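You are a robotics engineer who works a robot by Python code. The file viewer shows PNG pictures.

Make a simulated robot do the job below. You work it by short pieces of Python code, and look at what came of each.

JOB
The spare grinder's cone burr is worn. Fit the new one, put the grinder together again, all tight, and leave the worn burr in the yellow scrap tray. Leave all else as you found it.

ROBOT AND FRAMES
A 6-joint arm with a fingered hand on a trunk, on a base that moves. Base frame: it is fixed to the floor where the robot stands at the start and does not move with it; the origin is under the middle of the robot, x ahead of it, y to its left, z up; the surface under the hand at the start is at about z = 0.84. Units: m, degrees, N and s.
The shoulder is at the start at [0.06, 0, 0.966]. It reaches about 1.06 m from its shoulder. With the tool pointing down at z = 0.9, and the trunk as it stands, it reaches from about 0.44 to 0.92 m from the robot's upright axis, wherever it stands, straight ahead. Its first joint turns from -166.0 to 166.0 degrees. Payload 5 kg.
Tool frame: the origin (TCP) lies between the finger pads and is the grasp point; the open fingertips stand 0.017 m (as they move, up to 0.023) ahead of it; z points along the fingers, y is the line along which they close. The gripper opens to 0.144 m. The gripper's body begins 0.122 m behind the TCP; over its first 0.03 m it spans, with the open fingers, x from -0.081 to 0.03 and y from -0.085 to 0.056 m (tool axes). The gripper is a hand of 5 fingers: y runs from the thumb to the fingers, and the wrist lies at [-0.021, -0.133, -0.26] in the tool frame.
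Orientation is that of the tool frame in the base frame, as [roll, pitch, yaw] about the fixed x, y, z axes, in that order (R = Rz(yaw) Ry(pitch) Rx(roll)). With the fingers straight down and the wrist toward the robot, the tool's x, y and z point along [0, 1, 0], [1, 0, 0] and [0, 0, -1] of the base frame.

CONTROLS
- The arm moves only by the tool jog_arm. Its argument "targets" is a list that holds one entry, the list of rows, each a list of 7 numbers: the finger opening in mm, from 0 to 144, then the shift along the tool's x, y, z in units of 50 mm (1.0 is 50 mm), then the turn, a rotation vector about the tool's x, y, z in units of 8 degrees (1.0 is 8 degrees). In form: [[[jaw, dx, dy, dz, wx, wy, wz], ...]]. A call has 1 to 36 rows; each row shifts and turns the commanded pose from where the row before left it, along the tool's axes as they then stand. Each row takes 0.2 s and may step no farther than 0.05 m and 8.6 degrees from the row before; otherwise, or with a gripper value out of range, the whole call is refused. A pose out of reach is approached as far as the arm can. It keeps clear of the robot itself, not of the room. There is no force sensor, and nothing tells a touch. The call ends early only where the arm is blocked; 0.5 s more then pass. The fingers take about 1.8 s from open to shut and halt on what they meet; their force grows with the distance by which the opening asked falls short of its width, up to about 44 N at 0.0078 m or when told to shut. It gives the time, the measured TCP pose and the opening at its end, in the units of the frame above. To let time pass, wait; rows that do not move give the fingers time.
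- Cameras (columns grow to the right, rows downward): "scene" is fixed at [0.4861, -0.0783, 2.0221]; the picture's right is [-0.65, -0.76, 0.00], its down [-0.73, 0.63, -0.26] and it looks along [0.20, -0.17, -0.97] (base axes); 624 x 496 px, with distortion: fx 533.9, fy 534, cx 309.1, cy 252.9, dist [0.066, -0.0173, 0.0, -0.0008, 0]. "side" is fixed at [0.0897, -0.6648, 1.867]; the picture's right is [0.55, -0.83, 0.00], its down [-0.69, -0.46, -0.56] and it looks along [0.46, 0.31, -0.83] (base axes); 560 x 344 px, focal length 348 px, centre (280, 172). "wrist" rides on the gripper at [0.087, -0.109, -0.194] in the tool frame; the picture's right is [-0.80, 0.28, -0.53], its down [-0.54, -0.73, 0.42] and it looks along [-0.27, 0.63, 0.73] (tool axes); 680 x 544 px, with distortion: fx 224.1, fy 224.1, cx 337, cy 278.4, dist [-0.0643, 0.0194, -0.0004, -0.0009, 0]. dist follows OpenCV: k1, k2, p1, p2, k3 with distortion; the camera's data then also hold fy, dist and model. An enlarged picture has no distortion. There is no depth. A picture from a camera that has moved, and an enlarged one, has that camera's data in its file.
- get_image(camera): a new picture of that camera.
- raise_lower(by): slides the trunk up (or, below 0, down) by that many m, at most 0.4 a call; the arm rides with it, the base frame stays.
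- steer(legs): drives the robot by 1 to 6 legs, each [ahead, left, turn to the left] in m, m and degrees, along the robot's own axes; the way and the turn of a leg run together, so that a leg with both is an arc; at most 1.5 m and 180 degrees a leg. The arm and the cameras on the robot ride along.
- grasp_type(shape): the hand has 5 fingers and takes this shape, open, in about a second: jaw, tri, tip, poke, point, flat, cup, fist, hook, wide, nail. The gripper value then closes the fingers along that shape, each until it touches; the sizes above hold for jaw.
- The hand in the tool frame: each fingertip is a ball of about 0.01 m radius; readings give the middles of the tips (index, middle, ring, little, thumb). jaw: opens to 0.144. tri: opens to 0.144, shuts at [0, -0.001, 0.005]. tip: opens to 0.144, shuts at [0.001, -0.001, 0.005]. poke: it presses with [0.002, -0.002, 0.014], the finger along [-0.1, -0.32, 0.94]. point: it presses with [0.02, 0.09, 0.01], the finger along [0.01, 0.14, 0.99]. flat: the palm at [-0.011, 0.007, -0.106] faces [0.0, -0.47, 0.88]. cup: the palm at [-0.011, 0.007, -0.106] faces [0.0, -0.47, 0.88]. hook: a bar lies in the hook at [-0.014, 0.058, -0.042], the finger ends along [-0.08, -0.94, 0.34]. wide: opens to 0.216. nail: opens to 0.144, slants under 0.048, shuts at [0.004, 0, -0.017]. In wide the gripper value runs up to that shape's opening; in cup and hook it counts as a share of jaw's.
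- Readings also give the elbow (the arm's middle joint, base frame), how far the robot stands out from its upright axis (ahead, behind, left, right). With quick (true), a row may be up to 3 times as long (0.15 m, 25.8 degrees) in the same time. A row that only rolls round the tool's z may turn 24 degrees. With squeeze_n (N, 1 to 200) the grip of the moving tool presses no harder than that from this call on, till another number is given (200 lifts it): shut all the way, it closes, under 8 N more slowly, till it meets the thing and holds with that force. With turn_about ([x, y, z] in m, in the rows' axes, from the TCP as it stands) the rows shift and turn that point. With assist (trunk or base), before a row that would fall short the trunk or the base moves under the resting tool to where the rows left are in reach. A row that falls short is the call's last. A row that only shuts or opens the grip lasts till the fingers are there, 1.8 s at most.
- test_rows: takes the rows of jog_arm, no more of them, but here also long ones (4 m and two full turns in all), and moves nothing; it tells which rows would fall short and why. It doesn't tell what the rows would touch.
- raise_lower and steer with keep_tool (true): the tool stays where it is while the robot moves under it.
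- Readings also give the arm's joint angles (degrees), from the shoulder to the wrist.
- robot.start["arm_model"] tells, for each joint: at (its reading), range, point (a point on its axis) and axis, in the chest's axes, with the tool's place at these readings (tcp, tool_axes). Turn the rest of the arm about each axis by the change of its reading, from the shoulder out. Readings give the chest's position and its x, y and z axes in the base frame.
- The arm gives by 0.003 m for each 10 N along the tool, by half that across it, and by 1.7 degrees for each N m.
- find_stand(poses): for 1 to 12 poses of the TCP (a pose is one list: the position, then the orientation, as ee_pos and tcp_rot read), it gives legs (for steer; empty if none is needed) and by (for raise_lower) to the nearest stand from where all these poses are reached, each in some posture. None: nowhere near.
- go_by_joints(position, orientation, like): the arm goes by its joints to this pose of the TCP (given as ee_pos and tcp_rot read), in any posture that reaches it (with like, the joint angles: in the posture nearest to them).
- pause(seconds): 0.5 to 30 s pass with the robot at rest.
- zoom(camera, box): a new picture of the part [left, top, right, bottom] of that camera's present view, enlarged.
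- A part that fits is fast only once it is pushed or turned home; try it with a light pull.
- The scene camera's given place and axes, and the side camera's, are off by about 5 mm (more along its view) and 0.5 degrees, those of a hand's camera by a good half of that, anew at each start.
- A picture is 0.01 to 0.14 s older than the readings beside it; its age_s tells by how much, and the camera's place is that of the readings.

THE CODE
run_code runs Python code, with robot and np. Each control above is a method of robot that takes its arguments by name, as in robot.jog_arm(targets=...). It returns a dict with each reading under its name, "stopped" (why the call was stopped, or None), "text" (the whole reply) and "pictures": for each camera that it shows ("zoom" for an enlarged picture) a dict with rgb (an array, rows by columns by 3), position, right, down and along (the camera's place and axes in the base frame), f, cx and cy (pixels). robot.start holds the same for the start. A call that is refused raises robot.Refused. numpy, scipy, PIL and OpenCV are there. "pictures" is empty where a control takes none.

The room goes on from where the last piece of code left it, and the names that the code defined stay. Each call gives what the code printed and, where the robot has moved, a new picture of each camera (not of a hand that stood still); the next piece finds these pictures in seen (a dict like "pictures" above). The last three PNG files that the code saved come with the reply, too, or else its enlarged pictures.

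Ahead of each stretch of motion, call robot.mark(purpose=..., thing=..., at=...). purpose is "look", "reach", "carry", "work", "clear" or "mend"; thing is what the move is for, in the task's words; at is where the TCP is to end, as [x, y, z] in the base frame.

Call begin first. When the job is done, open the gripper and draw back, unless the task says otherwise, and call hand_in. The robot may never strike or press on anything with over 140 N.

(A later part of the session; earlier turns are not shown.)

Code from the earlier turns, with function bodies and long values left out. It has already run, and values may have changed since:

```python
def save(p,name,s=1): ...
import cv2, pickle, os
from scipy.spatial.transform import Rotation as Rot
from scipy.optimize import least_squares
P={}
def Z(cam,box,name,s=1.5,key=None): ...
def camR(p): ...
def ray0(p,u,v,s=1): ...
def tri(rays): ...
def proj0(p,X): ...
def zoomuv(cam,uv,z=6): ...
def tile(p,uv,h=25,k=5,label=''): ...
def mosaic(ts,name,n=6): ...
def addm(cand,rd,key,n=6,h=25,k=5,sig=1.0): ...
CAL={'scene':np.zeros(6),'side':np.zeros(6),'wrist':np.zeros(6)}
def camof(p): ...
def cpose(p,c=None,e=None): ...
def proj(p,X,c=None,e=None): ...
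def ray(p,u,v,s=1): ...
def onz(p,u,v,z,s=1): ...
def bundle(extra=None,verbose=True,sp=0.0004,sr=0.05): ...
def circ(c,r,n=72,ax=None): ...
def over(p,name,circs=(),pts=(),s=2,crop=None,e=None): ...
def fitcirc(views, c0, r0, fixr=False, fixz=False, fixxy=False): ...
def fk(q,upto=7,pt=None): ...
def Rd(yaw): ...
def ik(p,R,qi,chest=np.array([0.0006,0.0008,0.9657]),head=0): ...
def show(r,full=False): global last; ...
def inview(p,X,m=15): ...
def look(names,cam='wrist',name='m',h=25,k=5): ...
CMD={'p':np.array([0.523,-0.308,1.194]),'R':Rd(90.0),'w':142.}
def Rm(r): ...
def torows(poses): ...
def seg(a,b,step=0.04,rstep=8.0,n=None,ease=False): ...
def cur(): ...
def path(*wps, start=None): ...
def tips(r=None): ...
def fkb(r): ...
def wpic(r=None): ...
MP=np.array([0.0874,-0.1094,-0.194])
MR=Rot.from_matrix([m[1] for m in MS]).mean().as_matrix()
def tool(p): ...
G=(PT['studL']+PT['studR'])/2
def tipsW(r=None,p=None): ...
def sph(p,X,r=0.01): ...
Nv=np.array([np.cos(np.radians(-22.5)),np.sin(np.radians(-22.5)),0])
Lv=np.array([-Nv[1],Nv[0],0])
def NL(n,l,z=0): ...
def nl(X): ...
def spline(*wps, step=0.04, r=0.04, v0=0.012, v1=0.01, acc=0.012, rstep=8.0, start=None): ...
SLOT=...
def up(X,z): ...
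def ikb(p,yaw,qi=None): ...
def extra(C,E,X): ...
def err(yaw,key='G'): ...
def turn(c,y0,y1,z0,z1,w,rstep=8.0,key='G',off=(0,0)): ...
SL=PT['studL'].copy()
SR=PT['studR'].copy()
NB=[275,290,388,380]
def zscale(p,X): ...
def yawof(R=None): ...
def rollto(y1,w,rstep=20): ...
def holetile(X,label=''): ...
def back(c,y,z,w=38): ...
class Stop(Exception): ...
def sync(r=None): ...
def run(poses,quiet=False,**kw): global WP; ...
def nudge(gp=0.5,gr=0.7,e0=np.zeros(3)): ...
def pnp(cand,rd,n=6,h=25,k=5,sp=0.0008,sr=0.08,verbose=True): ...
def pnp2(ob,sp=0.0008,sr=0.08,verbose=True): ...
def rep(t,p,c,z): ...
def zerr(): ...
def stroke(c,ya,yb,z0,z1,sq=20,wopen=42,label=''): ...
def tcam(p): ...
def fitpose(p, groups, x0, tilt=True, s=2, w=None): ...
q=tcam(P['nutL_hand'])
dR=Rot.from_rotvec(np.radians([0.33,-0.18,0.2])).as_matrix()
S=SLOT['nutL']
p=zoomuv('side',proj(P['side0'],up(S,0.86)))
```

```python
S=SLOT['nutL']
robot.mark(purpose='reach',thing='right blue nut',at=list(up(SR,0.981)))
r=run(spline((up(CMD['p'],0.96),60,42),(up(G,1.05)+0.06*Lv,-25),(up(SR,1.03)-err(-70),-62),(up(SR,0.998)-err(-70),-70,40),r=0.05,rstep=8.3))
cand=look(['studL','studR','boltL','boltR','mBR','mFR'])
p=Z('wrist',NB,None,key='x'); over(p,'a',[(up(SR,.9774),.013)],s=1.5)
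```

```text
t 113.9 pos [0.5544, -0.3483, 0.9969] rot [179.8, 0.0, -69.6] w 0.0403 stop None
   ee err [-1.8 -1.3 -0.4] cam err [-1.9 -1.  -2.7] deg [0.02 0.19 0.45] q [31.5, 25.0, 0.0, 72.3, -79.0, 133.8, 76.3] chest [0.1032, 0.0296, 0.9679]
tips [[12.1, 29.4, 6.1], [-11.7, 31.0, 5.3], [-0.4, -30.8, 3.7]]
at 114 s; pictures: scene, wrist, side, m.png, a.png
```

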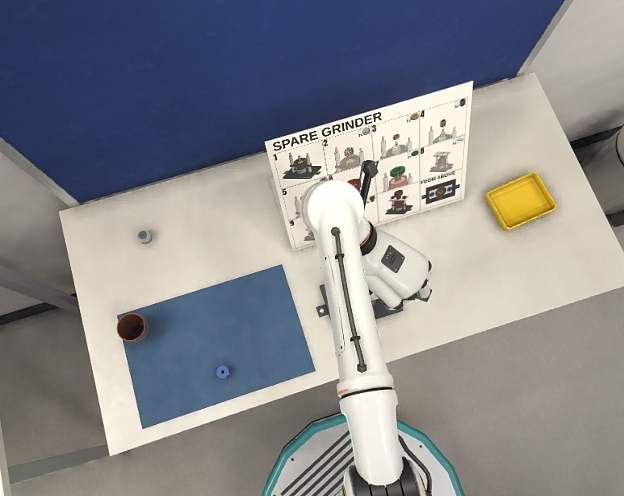

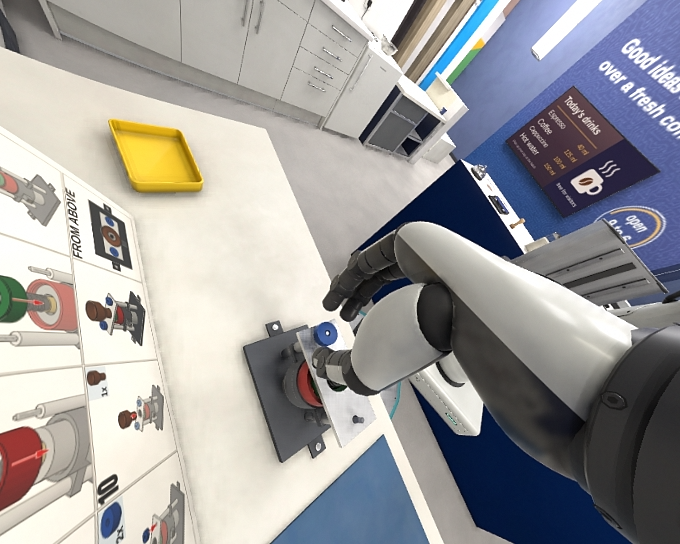

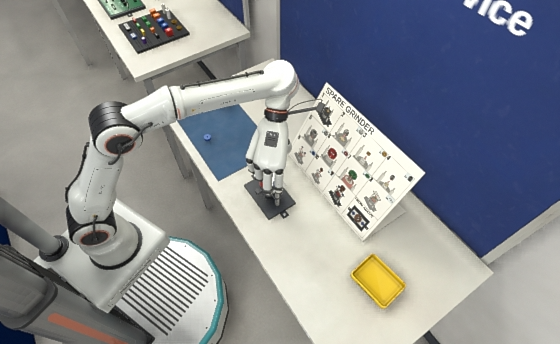

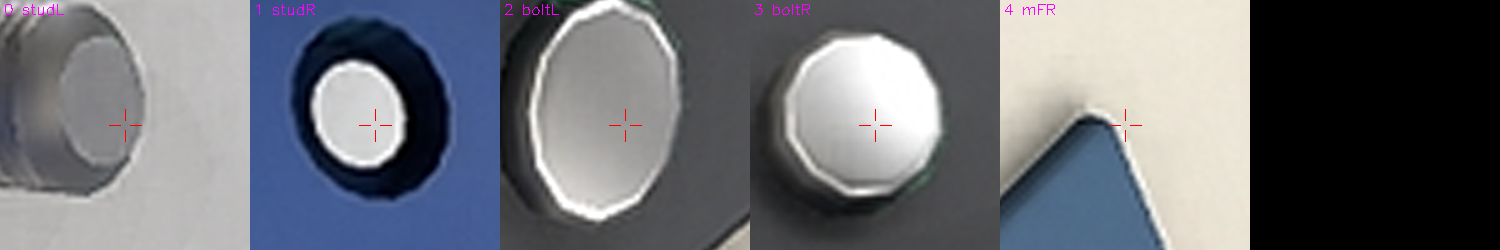

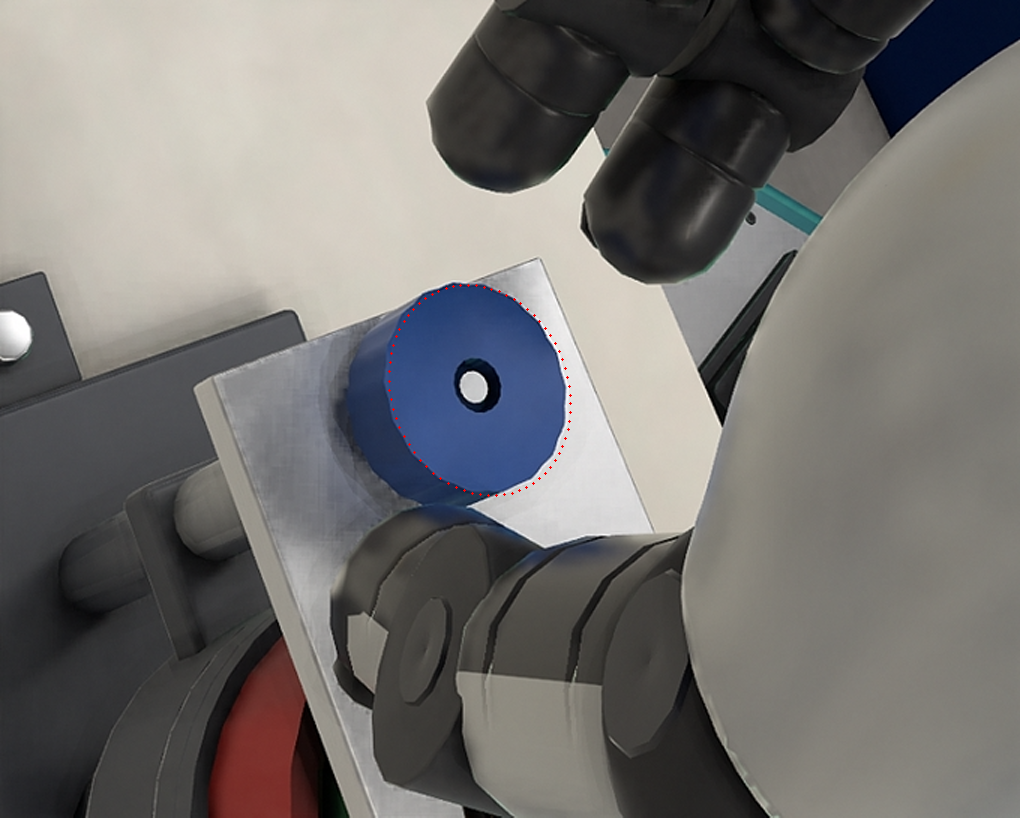

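```python
e,tp,tR=pnp(cand,[(101,101),(358,114),(606,109),(864,114),(1103,104)])
CMD['p']=tp-err(-70); CMD['R']=Rot.from_rotvec(np.radians([0,0,0.3])).as_matrix()@CMD['R']
r=run(path(dict(p=up(SR,0.9812)-err(-70),yaw=-70,w=38,step=0.006)))
robot.mark(purpose='work',thing='right blue nut (unscrew)',at=list(up(SR,0.983)))
t0,p=holetile(SR,'0')
r=run(path(dict(w=0,n=1))+turn(SR,-70,152,0.9815,0.9828,0,8.4),squeeze_n=25)
t,p=holetile(SR,'1'); mosaic([t0,t,cv2.resize(over(p,None,[(up(SR,.978),.013)],s=1),(600,480))[:,60:540]],'m.png',3)
```

```text
pnp res 1.17 e [0.36 0.24 0.72] [ 0.09  0.02 -0.02] tool [ 0.5545 -0.3474  0.9954] err [-1.63 -0.38 -1.9 ] [0.11 0.21 0.43]
t 114.9 pos [0.5532, -0.3479, 0.9836] rot [179.8, 0.1, -69.9] w 0.0352 stop None
   ee err [-3.  -0.9  3.1] cam err [-2.7 -0.4  0.3] deg [ 0.1   0.29 -0.05] q [31.6, 25.1, 0.0, 74.0, -77.1, 131.4, 79.2] chest [0.1032, 0.0296, 0.9679]
tips [[12.1, 26.3, 4.5], [-12.1, 26.1, 5.8], [1.1, -23.3, 3.2]]
t 122.2 pos [0.5545, -0.3488, 0.9854] rot [179.8, 0.1, 151.7] w 0.0148 stop None
   ee err [-0.5 -1.5  2. ] cam err [-0.8  0.1  1.9] deg [ 0.08 -0.27 -0.2 ] q [55.8, 27.8, 0.0, 69.7, -10.3, 124.2, -160.2] chest [0.1035, 0.0291, 0.9678]
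tips [[13.4, 14.8, 6.0], [-12.8, 15.9, 5.0], [0.9, -19.9, 2.2]]
at 122 s; pictures: scene, wrist, side, m.png
```

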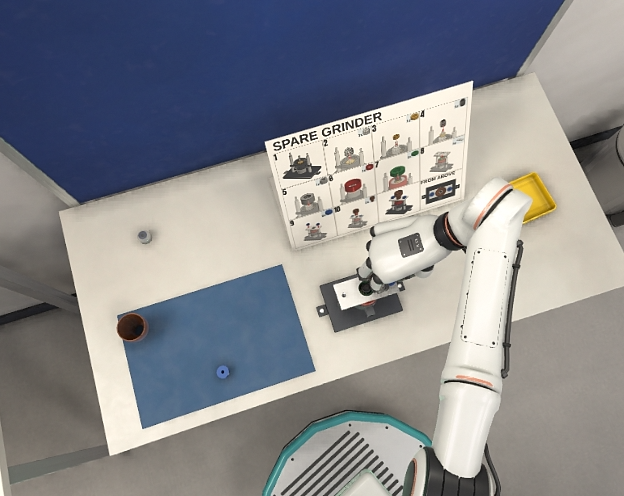

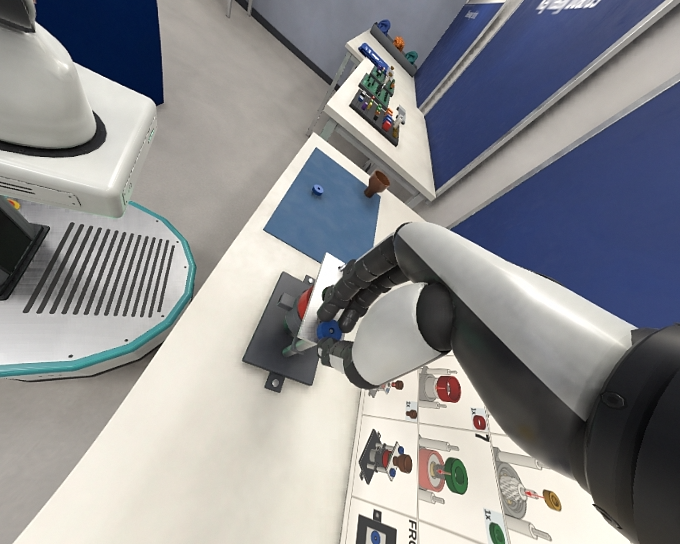

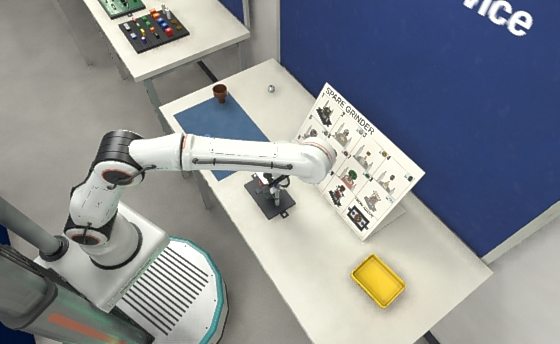

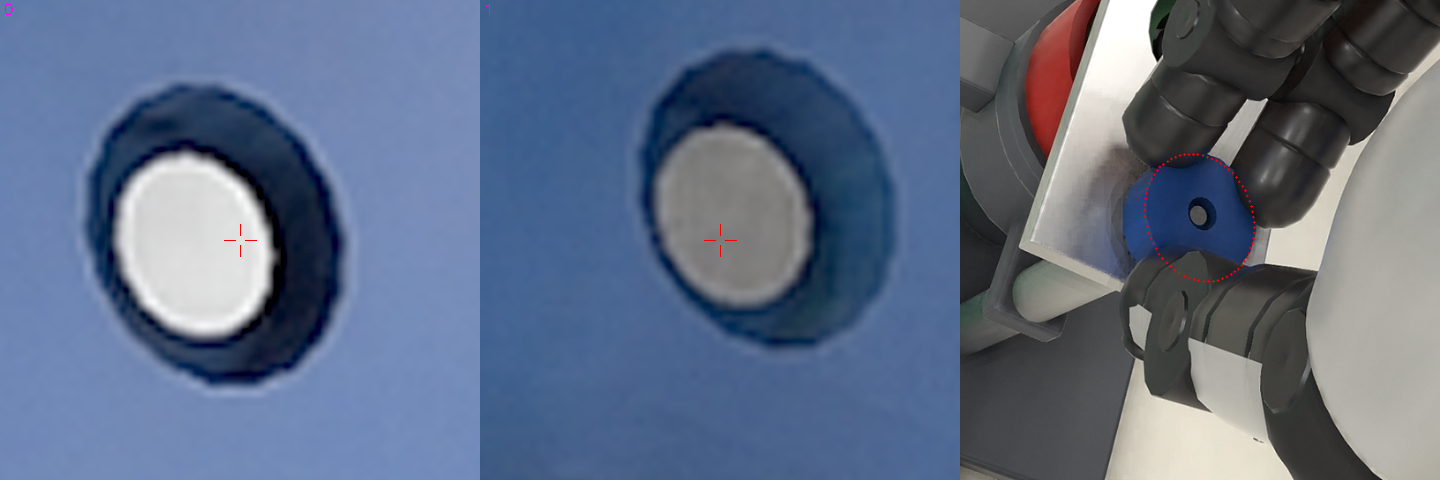

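```python
ts=[]
for i in range(2,5):
    t,p=stroke(SR,-70,152,0.9825,0.9835 if i<4 else 0.9850,sq=25,label=str(i))
    ts+=[t,cv2.resize(over(p,None,[(up(SR,.9774+0.0006*i),.013)],s=1),(600,480))[:,60:540]]
    print(i,'zerr',zerr())
    if last['grip_width']<0.011: break
mosaic(ts,'m.png',2)
```

```text
t 129.3 pos [0.554, -0.348, 0.985] rot [180.0, -0.2, -70.4] w 0.0419 stop None
   ee err [-2.2 -1.   3.2] cam err [-3.1  0.2  1.8] deg [-0.3   0.06 -0.37] q [31.6, 24.8, 0.0, 74.2, -77.1, 131.4, 79.7] chest [0.1032, 0.0295, 0.9679]
t 136.3 pos [0.5542, -0.3489, 0.9879] rot [-179.8, 0.7, 151.8] w 0.0139 stop None
   ee err [-0.8 -1.6  3.8] cam err [ 0.5 -2.3  2.1] deg [-0.53 -0.6  -0.19] q [55.8, 27.5, 0.0, 69.7, -10.1, 123.6, -160.1] chest [0.1034, 0.0292, 0.9679]
tips [[12.7, 16.6, 5.7], [-13.0, 14.0, 5.5], [-0.8, -18.5, 3.3]]
2 zerr 0.003532989937238575
t 143.5 pos [0.553, -0.3477, 0.985] rot [-179.6, -0.2, -70.4] w 0.0402 stop None
   ee err [-3.2 -0.7  3.2] cam err [-2.1  1.4  2.1] deg [-0.02 -0.27 -0.34] q [31.7, 24.8, 0.0, 74.0, -76.7, 131.3, 79.6] chest [0.1031, 0.0296, 0.9679]
t 150.2 pos [0.5512, -0.3487, 0.9867] rot [180.0, 0.4, 151.9] w 0.0142 stop None
   ee err [-3.8 -1.4  2.6] cam err [-2.7 -0.5  2.8] deg [-0.01 -0.48 -0.04] q [55.9, 27.6, 0.0, 69.7, -10.5, 124.3, -160.6] chest [0.1028, 0.0294, 0.9679]
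tips [[13.3, 15.0, 6.3], [-14.7, 17.3, 4.9], [-1.2, -17.1, 4.3]]
3 zerr 0.0032895073464822254
t 157.5 pos [0.5534, -0.3477, 0.9849] rot [-179.9, -0.2, -70.2] w 0.0435 stop None
   ee err [-2.8 -0.7  3.1] cam err [-1.9  0.1  2.8] deg [-0.13 -0.08 -0.23] q [31.5, 24.9, 0.0, 73.9, -77.0, 131.5, 79.4] chest [0.1031, 0.0296, 0.9679]
t 165.0 pos [0.553, -0.3471, 0.9926] rot [179.7, 0.2, 152.0] w 0.0107 stop None
   ee err [-2.   0.2  7. ] cam err [-1.   0.3  6.6] deg [ 0.17 -0.37 -0.04] q [55.7, 27.7, 0.0, 68.8, -11.0, 125.6, -160.6] chest [0.103, 0.0297, 0.9679]
tips [[11.5, 8.0, 3.8], [-12.6, 13.7, 5.2], [-1.0, -9.7, 1.4]]
4 zerr 0.007397133481323728
at 165 s; pictures: scene, wrist, side, m.png
```

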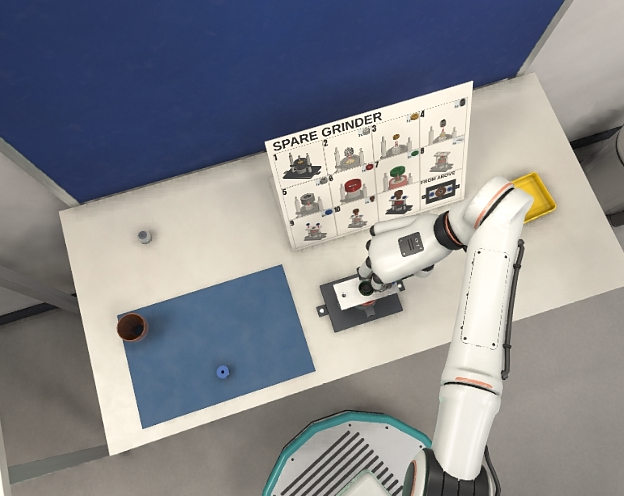

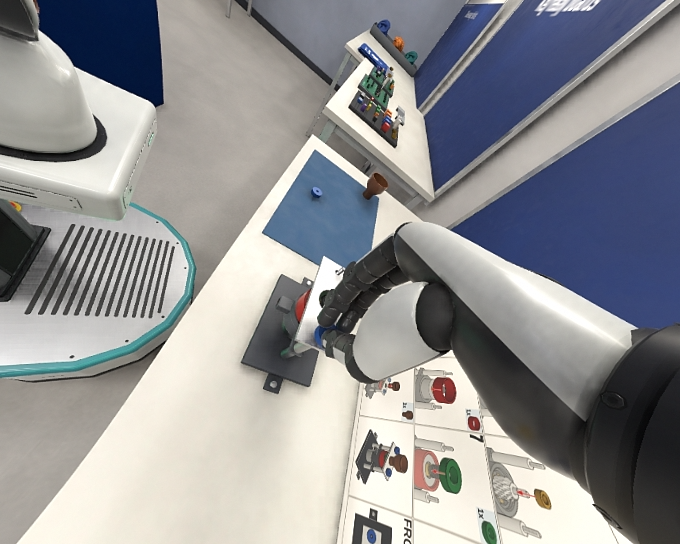

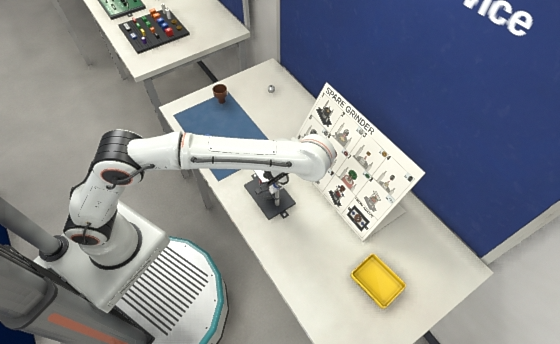

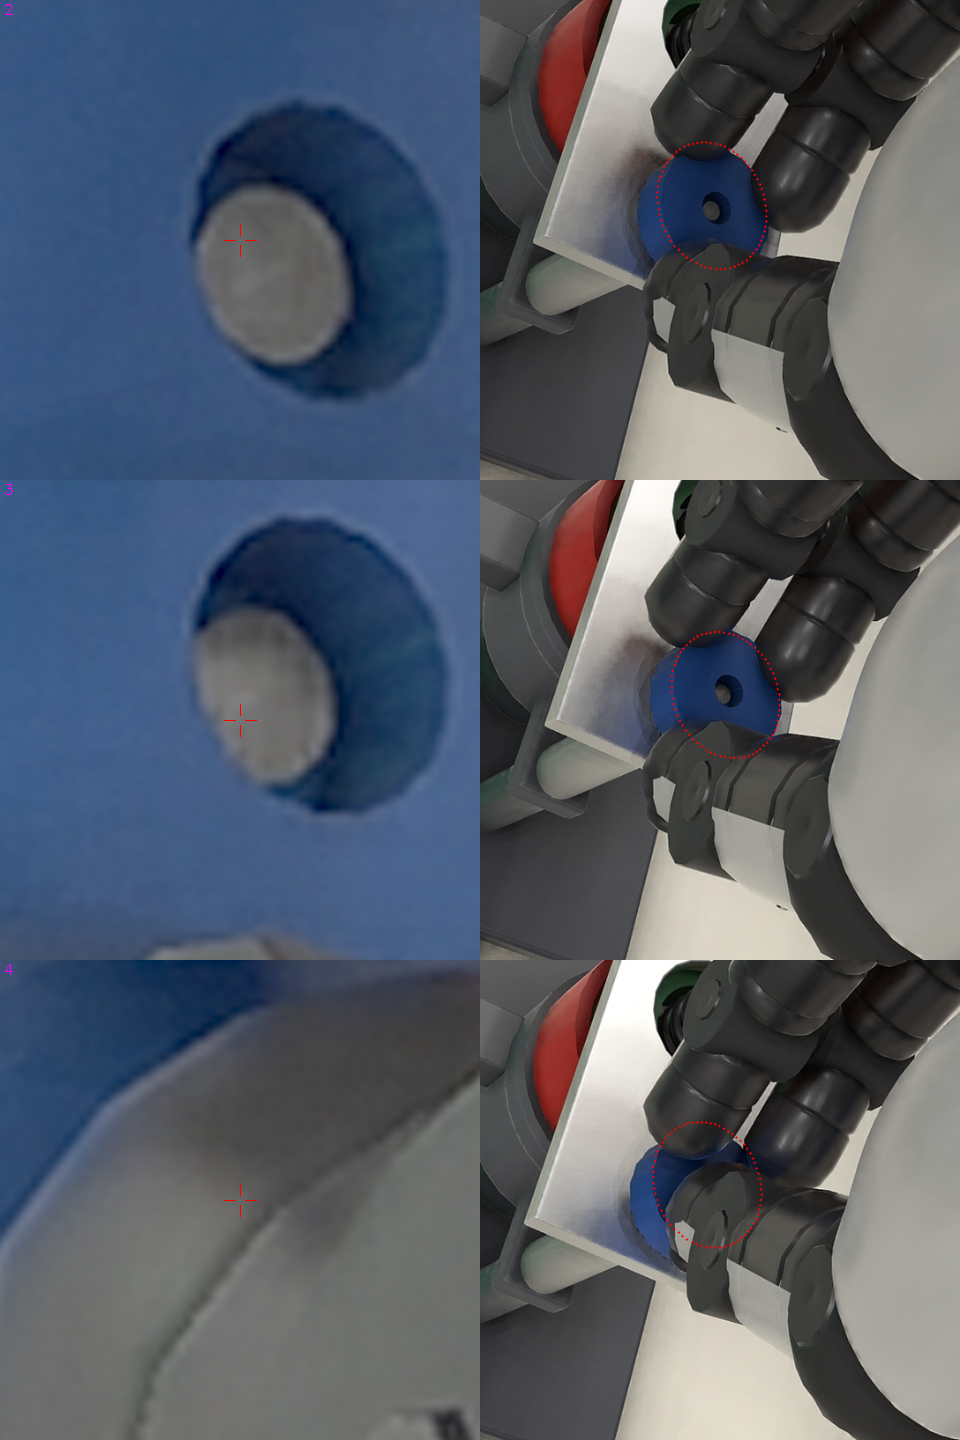

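```python
CMD['p']=CMD['p']+[0,0,0.002]
robot.mark(purpose='work',thing='right blue nut (unscrew)',at=list(up(SR,0.983)))
pz=CMD['p'].copy()
run([(pz+[0,0,0.003],CMD['R'],0),(pz+[0,0,0.003],CMD['R'],42)]+turn(SR,152,100,0.990,0.9835,42,8.4)+turn(SR,100,-70,0.9835,0.9825,42,8.4))
t,p=holetile(SR,'open'); rep(t,p,SR,.9797)
cand=look(['studL','studR','boltL','boltR','mFR'],name='k')
```

```text
t 172.0 pos [0.5523, -0.348, 0.9819] rot [-179.9, 0.0, -70.5] w 0.0415 stop None
   ee err [-3.9 -1.   0.1] cam err [-3.5  0.8  0.2] deg [ 0.11  0.04 -0.48] q [31.7, 25.0, 0.0, 74.0, -76.8, 131.4, 79.6] chest [0.1032, 0.0295, 0.9679]
tips [[11.7, 30.5, 5.5], [-11.1, 31.9, 4.9], [-0.3, -33.3, 5.2]]
at 172 s; pictures: scene, wrist, side, m.png, k.png
```

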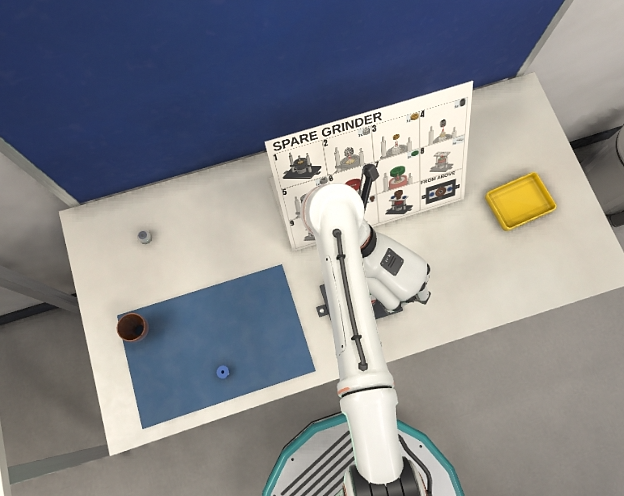

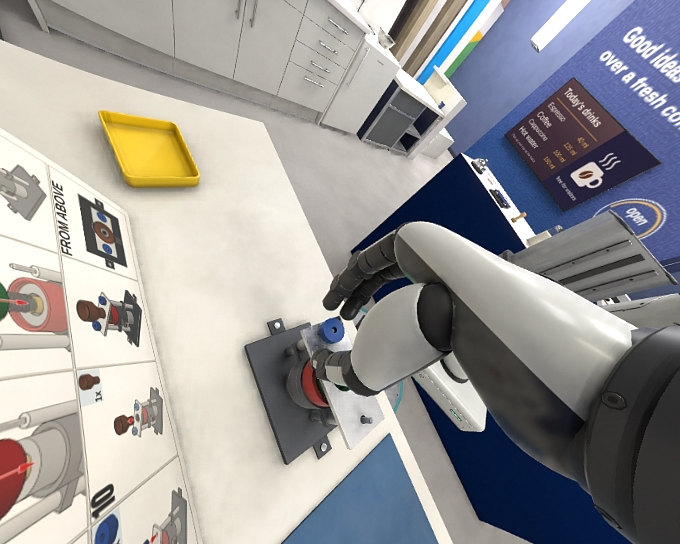

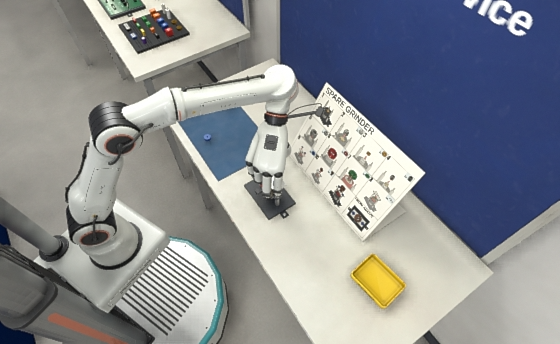

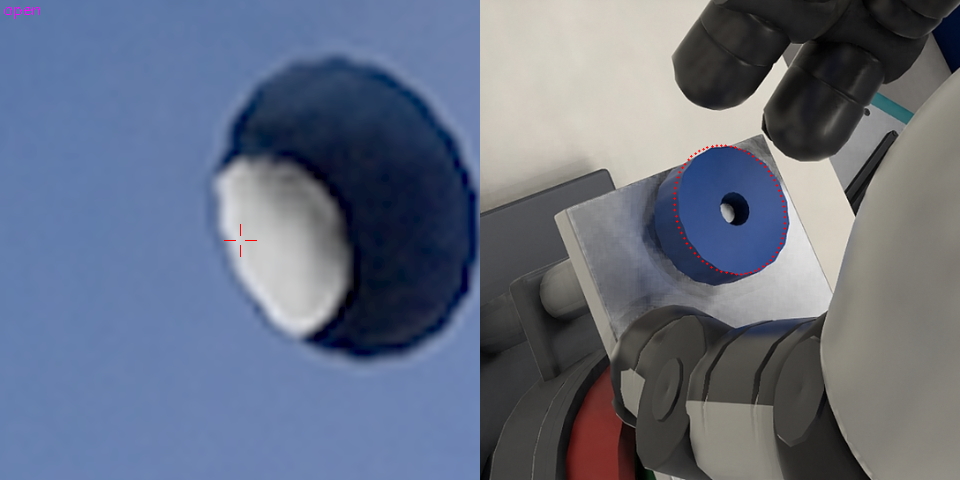

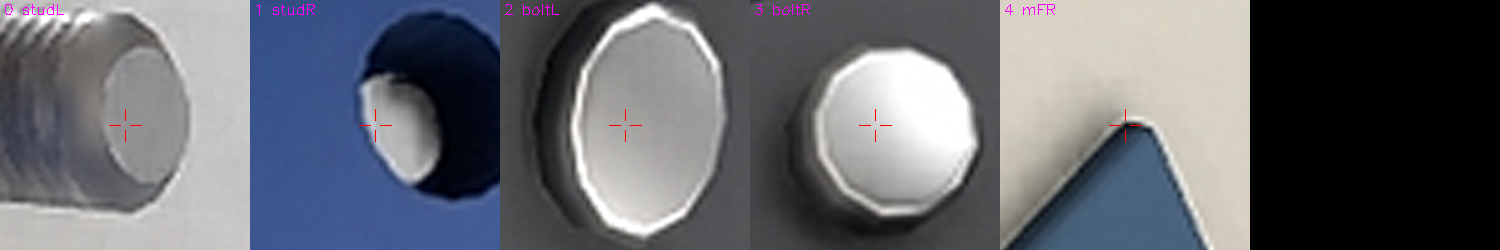

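```python
e,tp,tR=pnp(cand,[(146,116),None,(648,120),(896,132),(1140,111)])
r=run(path(dict(w=0,n=1))+turn(SR,-70,157,0.9820,0.9865,0,8.4),squeeze_n=22)
t,p=holetile(SR,'5'); rep(t,p,SR,.9804); print(zerr())
```

```text
pnp res 1.36 e [ 0.7  -0.77  0.45] [-0.06 -0.01 -0.08] tool [ 0.5535 -0.347   0.9823] err [-2.68 -0.02  0.54] [ 0.05  0.02 -0.56]
t 179.1 pos [0.5521, -0.3498, 0.9882] rot [179.9, 0.1, 156.9] w 0.0133 stop None
   ee err [-2.9 -2.4  1.1] cam err [-2.1 -1.2  1.2] deg [ 0.11 -0.29 -0.19] q [55.2, 29.5, 0.0, 66.6, -15.0, 129.8, -166.8] chest [0.103, 0.0292, 0.9678]
tips [[13.3, 15.1, 5.7], [-12.0, 16.8, 5.6], [-1.0, -19.6, 4.3]]
0.001725653169811674
at 179 s; pictures: scene, wrist, side, m.png
```

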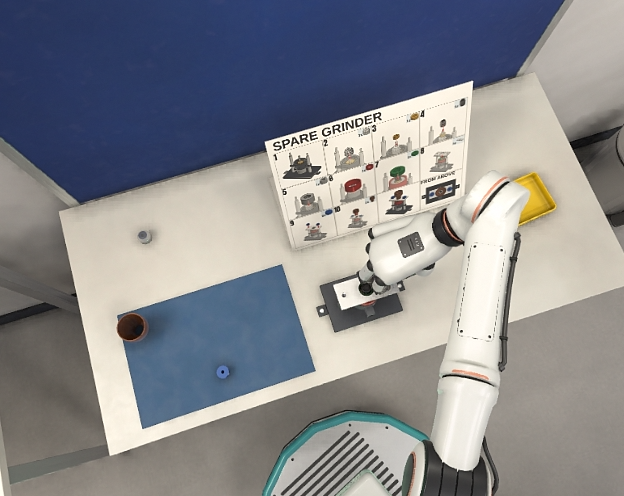

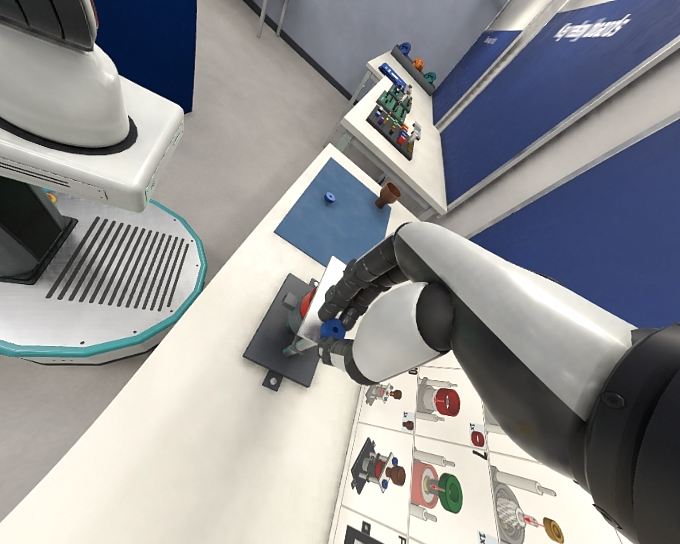

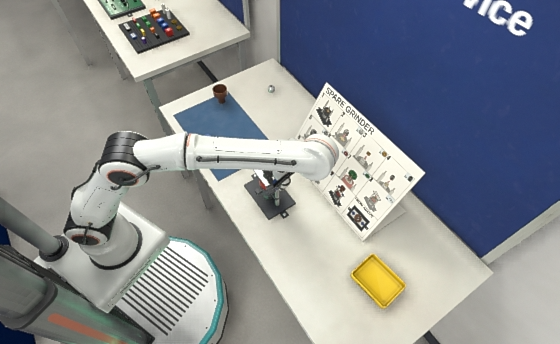

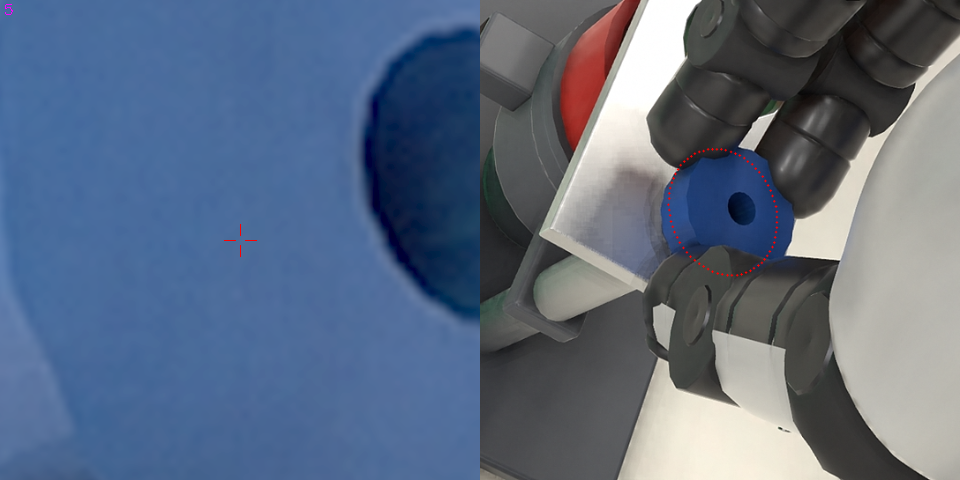

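```python
CMD['R']=Rot.from_rotvec(np.radians([0,0,-0.25])).as_matrix()@CMD['R']
def scenepic(X): return zoomuv('scene',proj(P['scene0'],X))
def sidepic(X): return zoomuv('side',proj(P['side0'],X))
def darkcentre(p,X,rad=14):
    im=np.asarray(p['rgb']).astype(float); q=proj(p,X); yy,xx=np.mgrid[:im.shape[0],:im.shape[1]]
    m0=np.hypot(xx-q[0],yy-q[1])<rad*2; g=im.sum(2); th=(np.percentile(g[m0],3)+np.median(g[m0]))/2; m=m0&(g<th)
    return xx[m].mean(),yy[m].mean()
p=scenepic(up(SLOT['nutL'],.855)); uv=darkcentre(p,up(SLOT['nutL'],.855)); NUT={'L':onz(p,*uv,0.8555)}; print(NUT,nl(NUT['L'])); over(p,'c',[(NUT['L'],.013),(NUT['L'],.003)],s=1)
SLOT['nutR']=NUT['L']-0.075*Lv; S=SLOT['nutR']-np.array([-0.0015,-0.0005,0])
robot.mark(purpose='carry',thing='right blue nut (to the mat)',at=list(up(S,0.8595)))
ps=path(dict(p=CMD['p']+[0,0,0.012],step=0.004))
ps+=spline((up(CMD['p'],1.045),150),(up(S,1.0)-0.03*Lv,80),(up(S,0.866),67.5),start=ps[-1],v0=0.008,r=0.03)
r=run(ps)
p=Z('wrist',NB,'a',1.5,key='x')
```

```text
{'L': array([0.6441, 0.0293, 0.8555])} [0.5838 0.2735 0.8555]
t 183.9 pos [0.6136, -0.0415, 0.8666] rot [-179.9, -0.3, 67.5] w 0.0133 stop None
   ee err [-3.3 -2.   0.6] cam err [-2.4 -1.7  0.6] deg [ 0.16  0.06 -0.12] q [7.3, -13.2, 0.0, 136.4, -30.5, 26.2, 28.0] chest [0.103, 0.0306, 0.9649]
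tips [[13.5, 14.5, 6.8], [-12.8, 16.5, 6.0], [-1.0, -19.6, 4.3]]
at 184 s; pictures: scene, wrist, side, c.png, a.png
```

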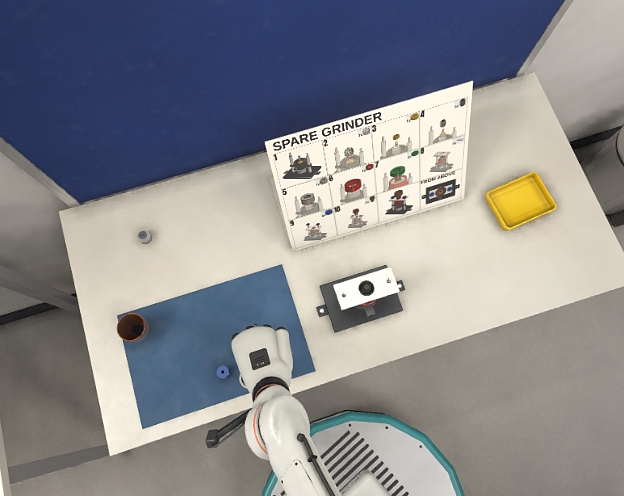

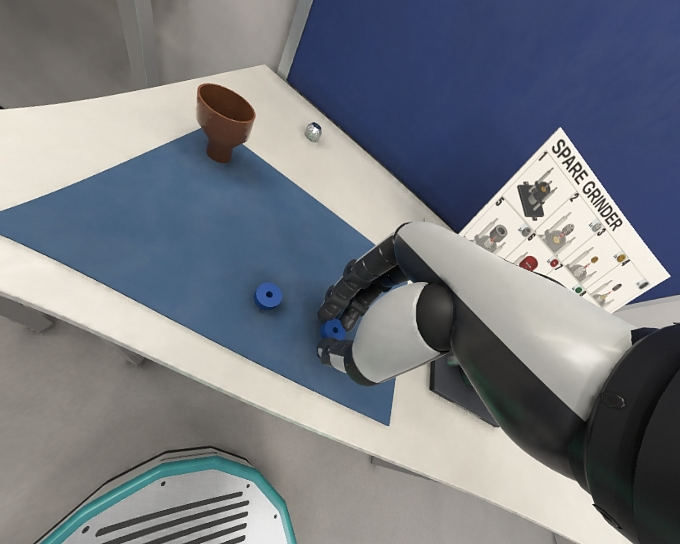

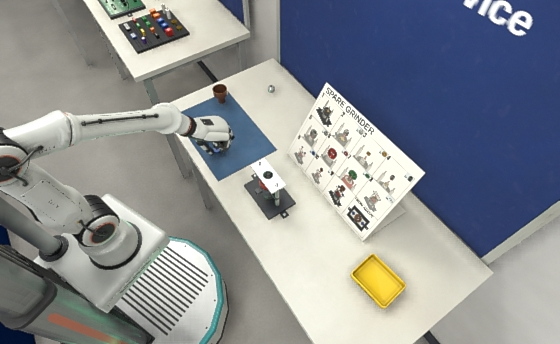

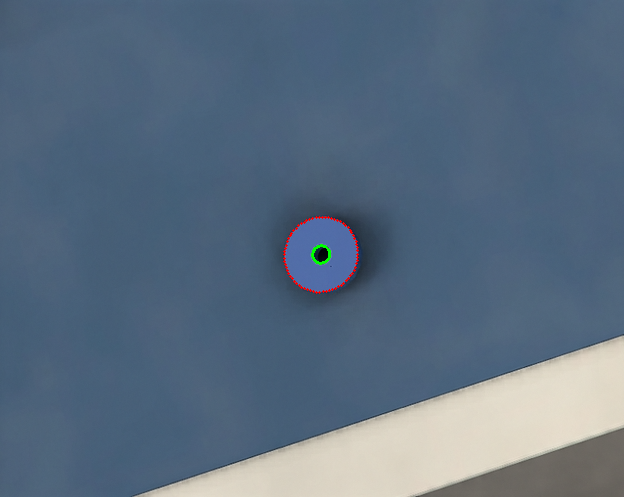

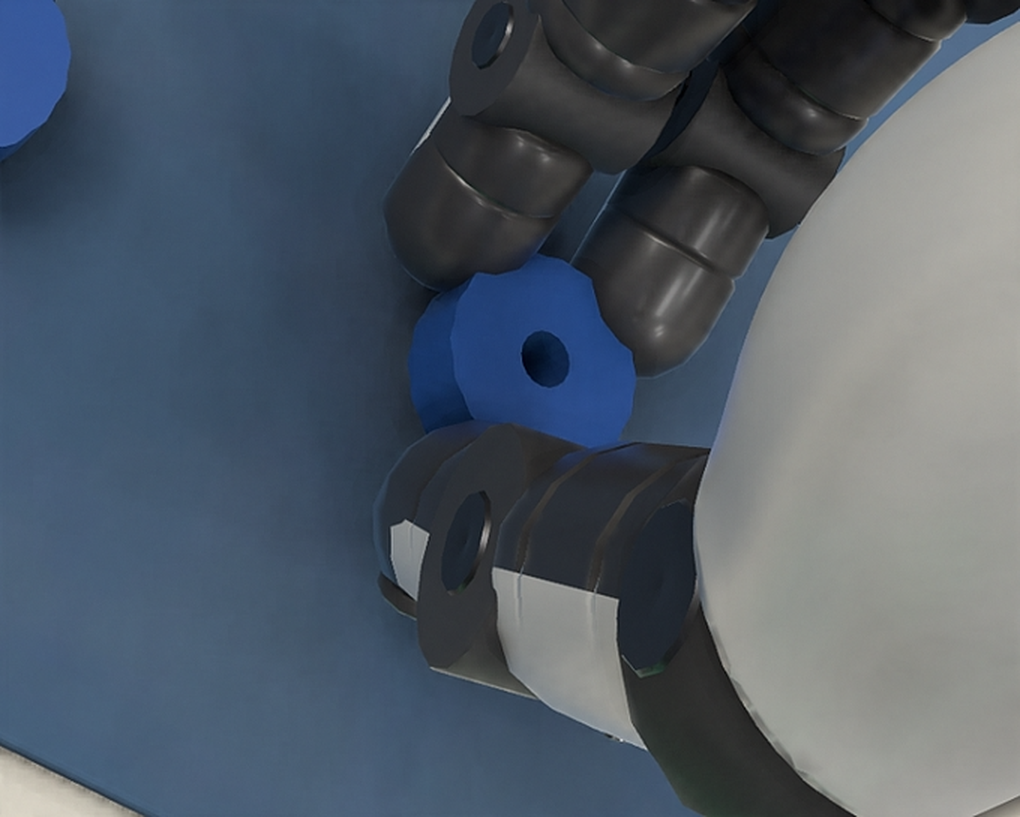

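```python
r=run(path(dict(p=up(CMD['p']+0.0035*Nv,0.8585),step=0.004)))
r=run(path(dict(w=22,n=1),dict(w=40,n=1)))
p=Z('wrist',NB,'a',1,key='nutR_mat')
p=Z('scene',[310,250,414,340],'b',2,key='s2')
p=Z('side',[235,150,305,200],'c',2,key='d2')
```

```text
t 185.0 pos [0.6177, -0.0426, 0.8613] rot [-179.9, -0.3, 67.5] w 0.0134 stop None
   ee err [-2.4 -1.7  2.8] cam err [-2.8 -1.5  2.1] deg [ 0.12  0.06 -0.05] q [7.6, -12.0, 0.0, 136.3, -30.9, 24.9, 29.0] chest [0.1029, 0.0306, 0.9649]
tips [[13.5, 14.5, 6.8], [-12.8, 16.5, 6.0], [0.0, -20.0, 4.3]]
t 186.9 pos [0.6176, -0.0427, 0.8608] rot [-179.9, -0.3, 67.5] w 0.0398 stop None
   ee err [-2.5 -1.8  2.3] cam err [-2.8 -2.   0.3] deg [ 0.14 -0.05  0.03] q [7.6, -12.0, 0.0, 136.4, -31.1, 24.8, 29.3] chest [0.103, 0.0306, 0.9648]
tips [[12.2, 27.0, 4.3], [-13.1, 23.7, 2.9], [0.4, -20.4, 1.3]]
at 187 s; pictures: scene, wrist, side, a.png, b.png, c.png
```

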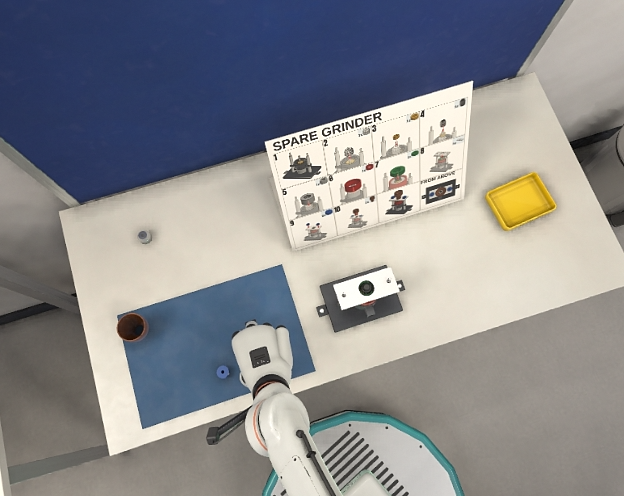

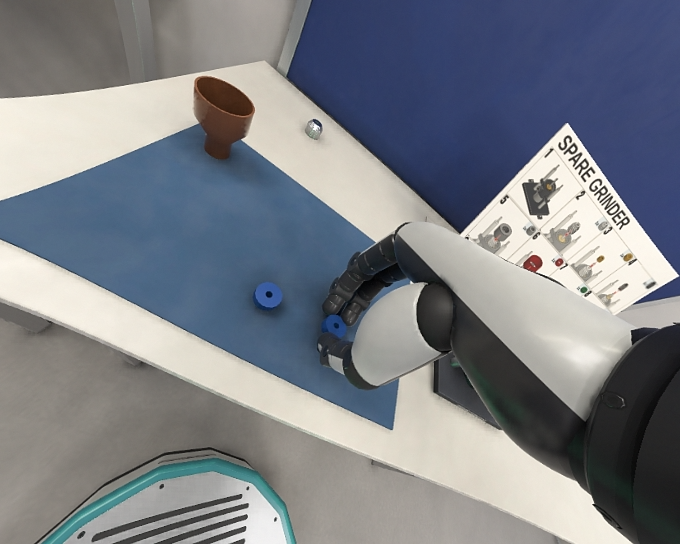

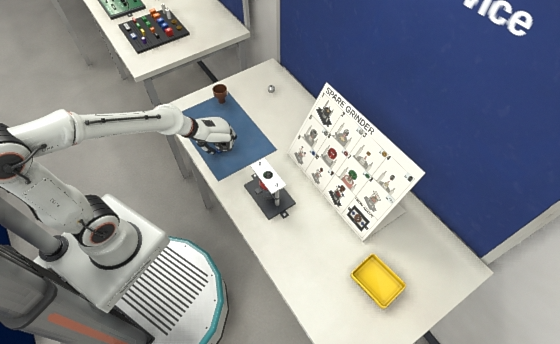

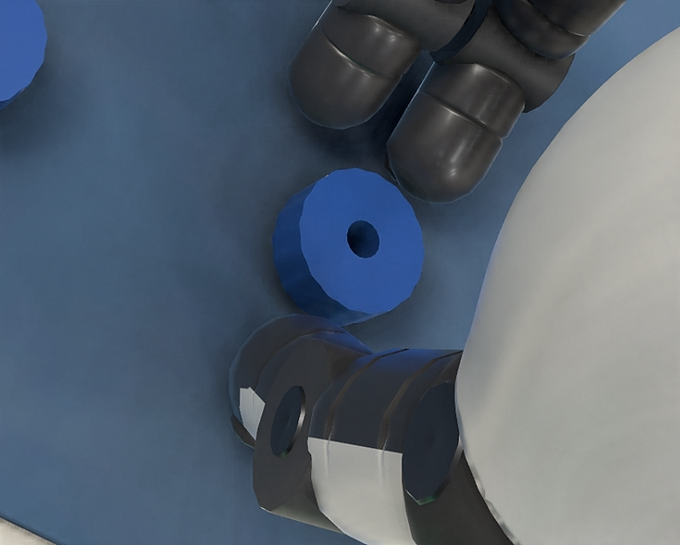

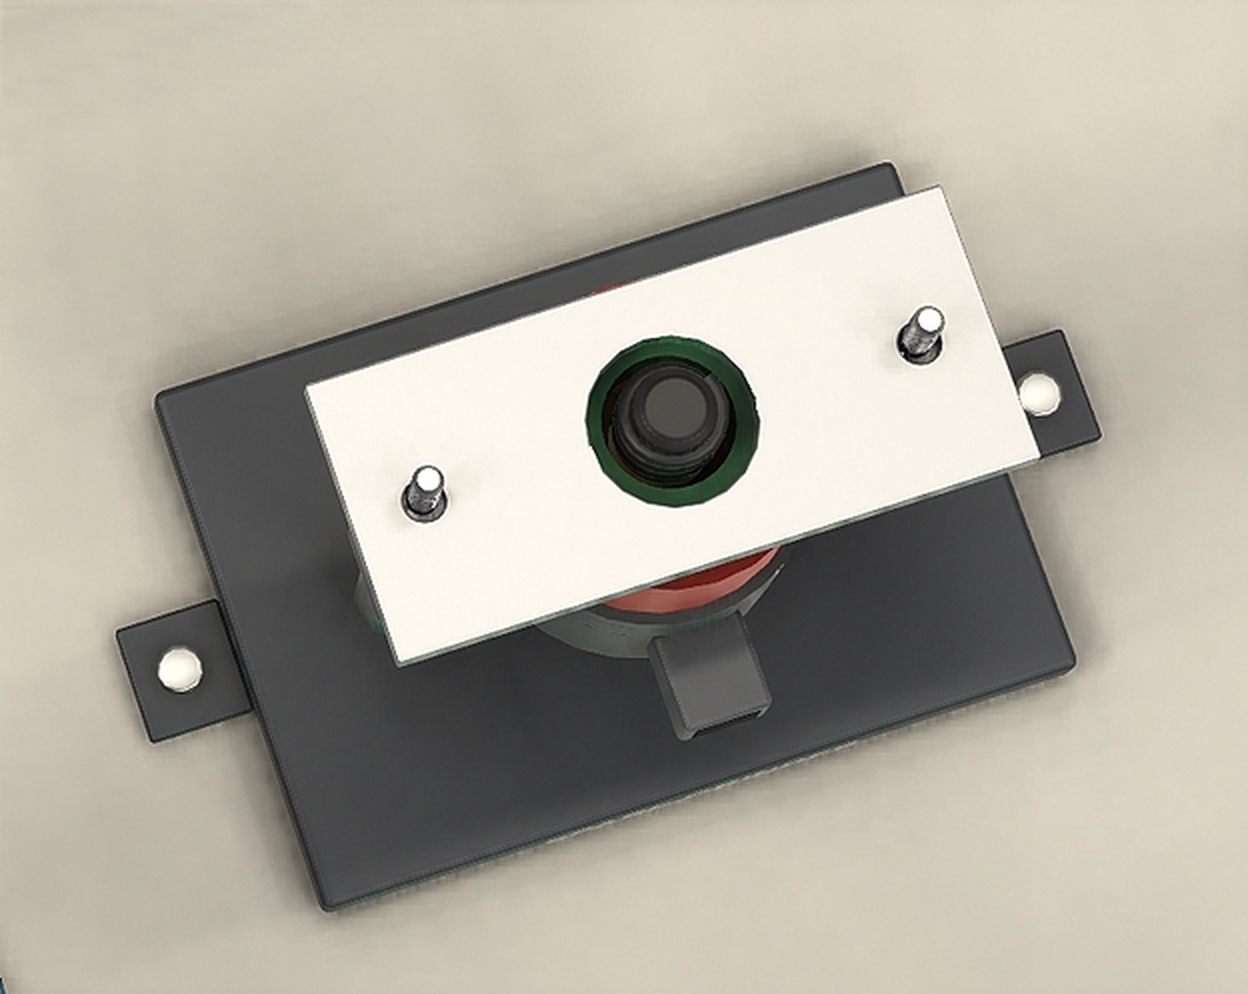

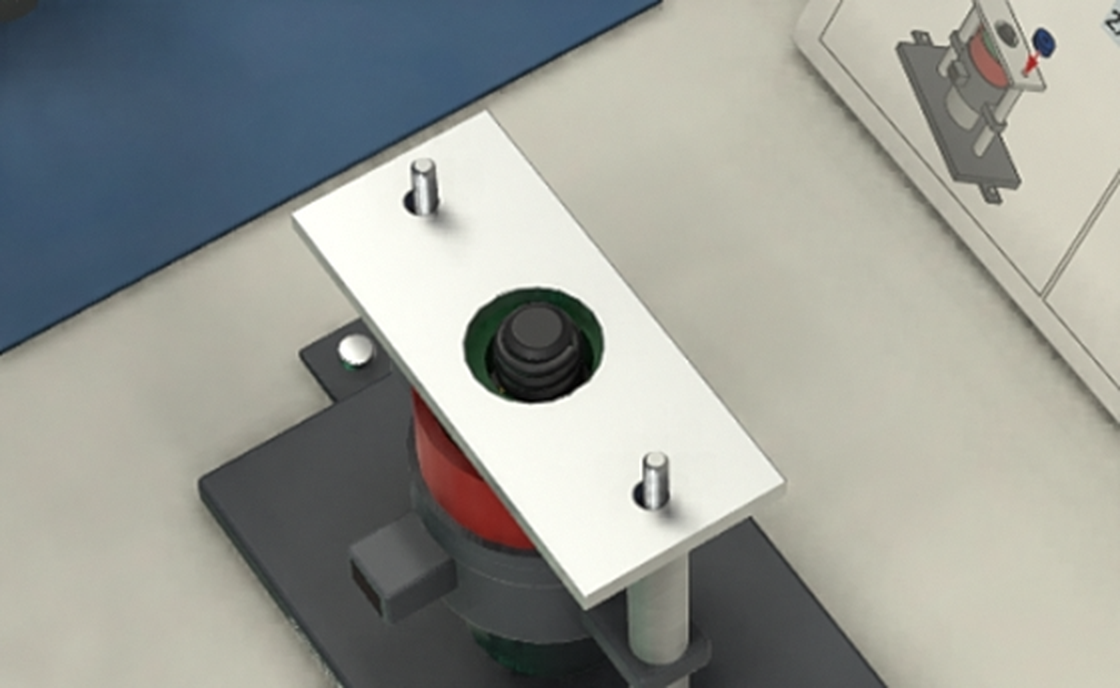

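```python
G=(SL+SR)/2; print(G)
p=P['hop_grip']
e_h,_,_=pnp2([('studL',p,(np.array([359,350])+.5)/2-.5),('pBL',p,(np.array([317,156])+.5)/2-.5),('pFL',p,(np.array([101,529])+.5)/2-.5)],verbose=False)
def adj(p,e):
    q=dict(p); q.pop('_R',None); dR=Rot.from_rotvec(e[3:]).as_matrix(); o,R=cpose(p); R2=dR@R@Rot.from_rotvec(-CAL['wrist'][3:]).as_matrix()
    q['position']=o+e[:3]-R2@CAL['wrist'][:3]; q['right'],q['down'],q['along']=R2.T; return q
pa=adj(p,e_h)
print('red bottom',fitcirc([(pa,[(313,670),(325,730),(380,802),(440,845),(510,863),(590,853)],2),(P['s2'],[(640,610),(700,608),(760,578)],2),(P['d2'],[(420,460),(450,515),(510,546)],2)],[G[0],G[1],.925],.031,fixxy=True))
print('red top',fitcirc([(pa,[(406,714),(425,752),(480,797),(550,826),(620,836)],2),(P['s2'],[(670,590),(720,582),(760,560),(610,285)],2)],[G[0],G[1],.945],.031,fixxy=True))
print('feed top',tri([ray(P['s2'],674,408,2),ray(P['d2'],537,326,2)]))
C=[onz(P['s2'],*uv,0.9623,2) for uv in [(307,386),(399,663),(1041,457),(941,186)]]
PC=np.mean(C,0); d=C[0]+C[1]-C[2]-C[3]; print('plate',PC,nl(PC)-nl(G),np.degrees(np.arctan2(d[1],d[0])),np.linalg.norm(d)/2,np.linalg.norm(C[0]+C[3]-C[1]-C[2])/2)
print('thick',np.linalg.norm((np.array([584,609])-[585,598])/2)/np.linalg.norm(zscale(P['d2'],C[2])))
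```

```text
[ 0.5719 -0.303   0.9765]
red bottom (array([ 0.5719, -0.303 ,  0.922 ]), np.float64(0.029677226058584392), np.float64(0.9695426724106795))
red top (array([ 0.5719, -0.303 ,  0.9467]), np.float64(0.02936364578296767), np.float64(0.8938621546796567))
feed top (array([ 0.5721, -0.3027,  0.9689]), [np.float64(0.1), np.float64(0.1)])
plate [ 0.5709 -0.3023  0.9623] [-0.0012  0.0002 -0.0142] 67.33553977396019 0.12367956277980331 0.05351161295723558
thick 4.738608887812108
at 187 s; pictures: none, as the robot has not moved
```

```python
robot.mark(purpose='reach',thing='top plate',at=list(up(PC,0.9646)))
EG=np.array([-0.002,-0.0012,0.0003])
ps=path(dict(p=CMD['p']+[0,0,0.010],w=40,step=0.005))
ps+=spline((up(CMD['p'],0.99),None,60),(up(PC,1.04)-EG,67.35,72),(up(PC,0.992)-EG,67.35,72),start=ps[-1],r=0.05)
r=run(ps)
cand=look(['studL','boltL','boltR','mBR','mFR','bFL'])
p=scenepic(up(SLOT['nutR'],.855)); uv=darkcentre(p,up(SLOT['nutR'],.855)); NUT['R']=onz(p,*uv,0.8555); print(NUT,nl(NUT['R'])); over(p,'c',[(NUT['R'],.013),(NUT['L'],.013)],s=1)
```

```text
t 190.9 pos [0.5698, -0.3028, 0.9916] rot [-179.9, -0.3, 67.5] w 0.0715 stop None
   ee err [-3.1 -1.7 -0.1] cam err [-2.2 -2.  -0.3] deg [ 0.18 -0.15  0.06] q [47.7, -5.9, 0.0, 111.0, 9.1, 49.9, -50.2] chest [0.1022, 0.0302, 0.9658]
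tips [[11.5, 46.6, 5.9], [-12.6, 46.3, 5.5], [0.0, -47.0, 4.4]]
{'L': array([0.6441, 0.0293, 0.8555]), 'R': array([ 0.6188, -0.0441,  0.8555])} [0.5886 0.196  0.8555]
at 191 s; pictures: scene, wrist, side, m.png, c.png
```

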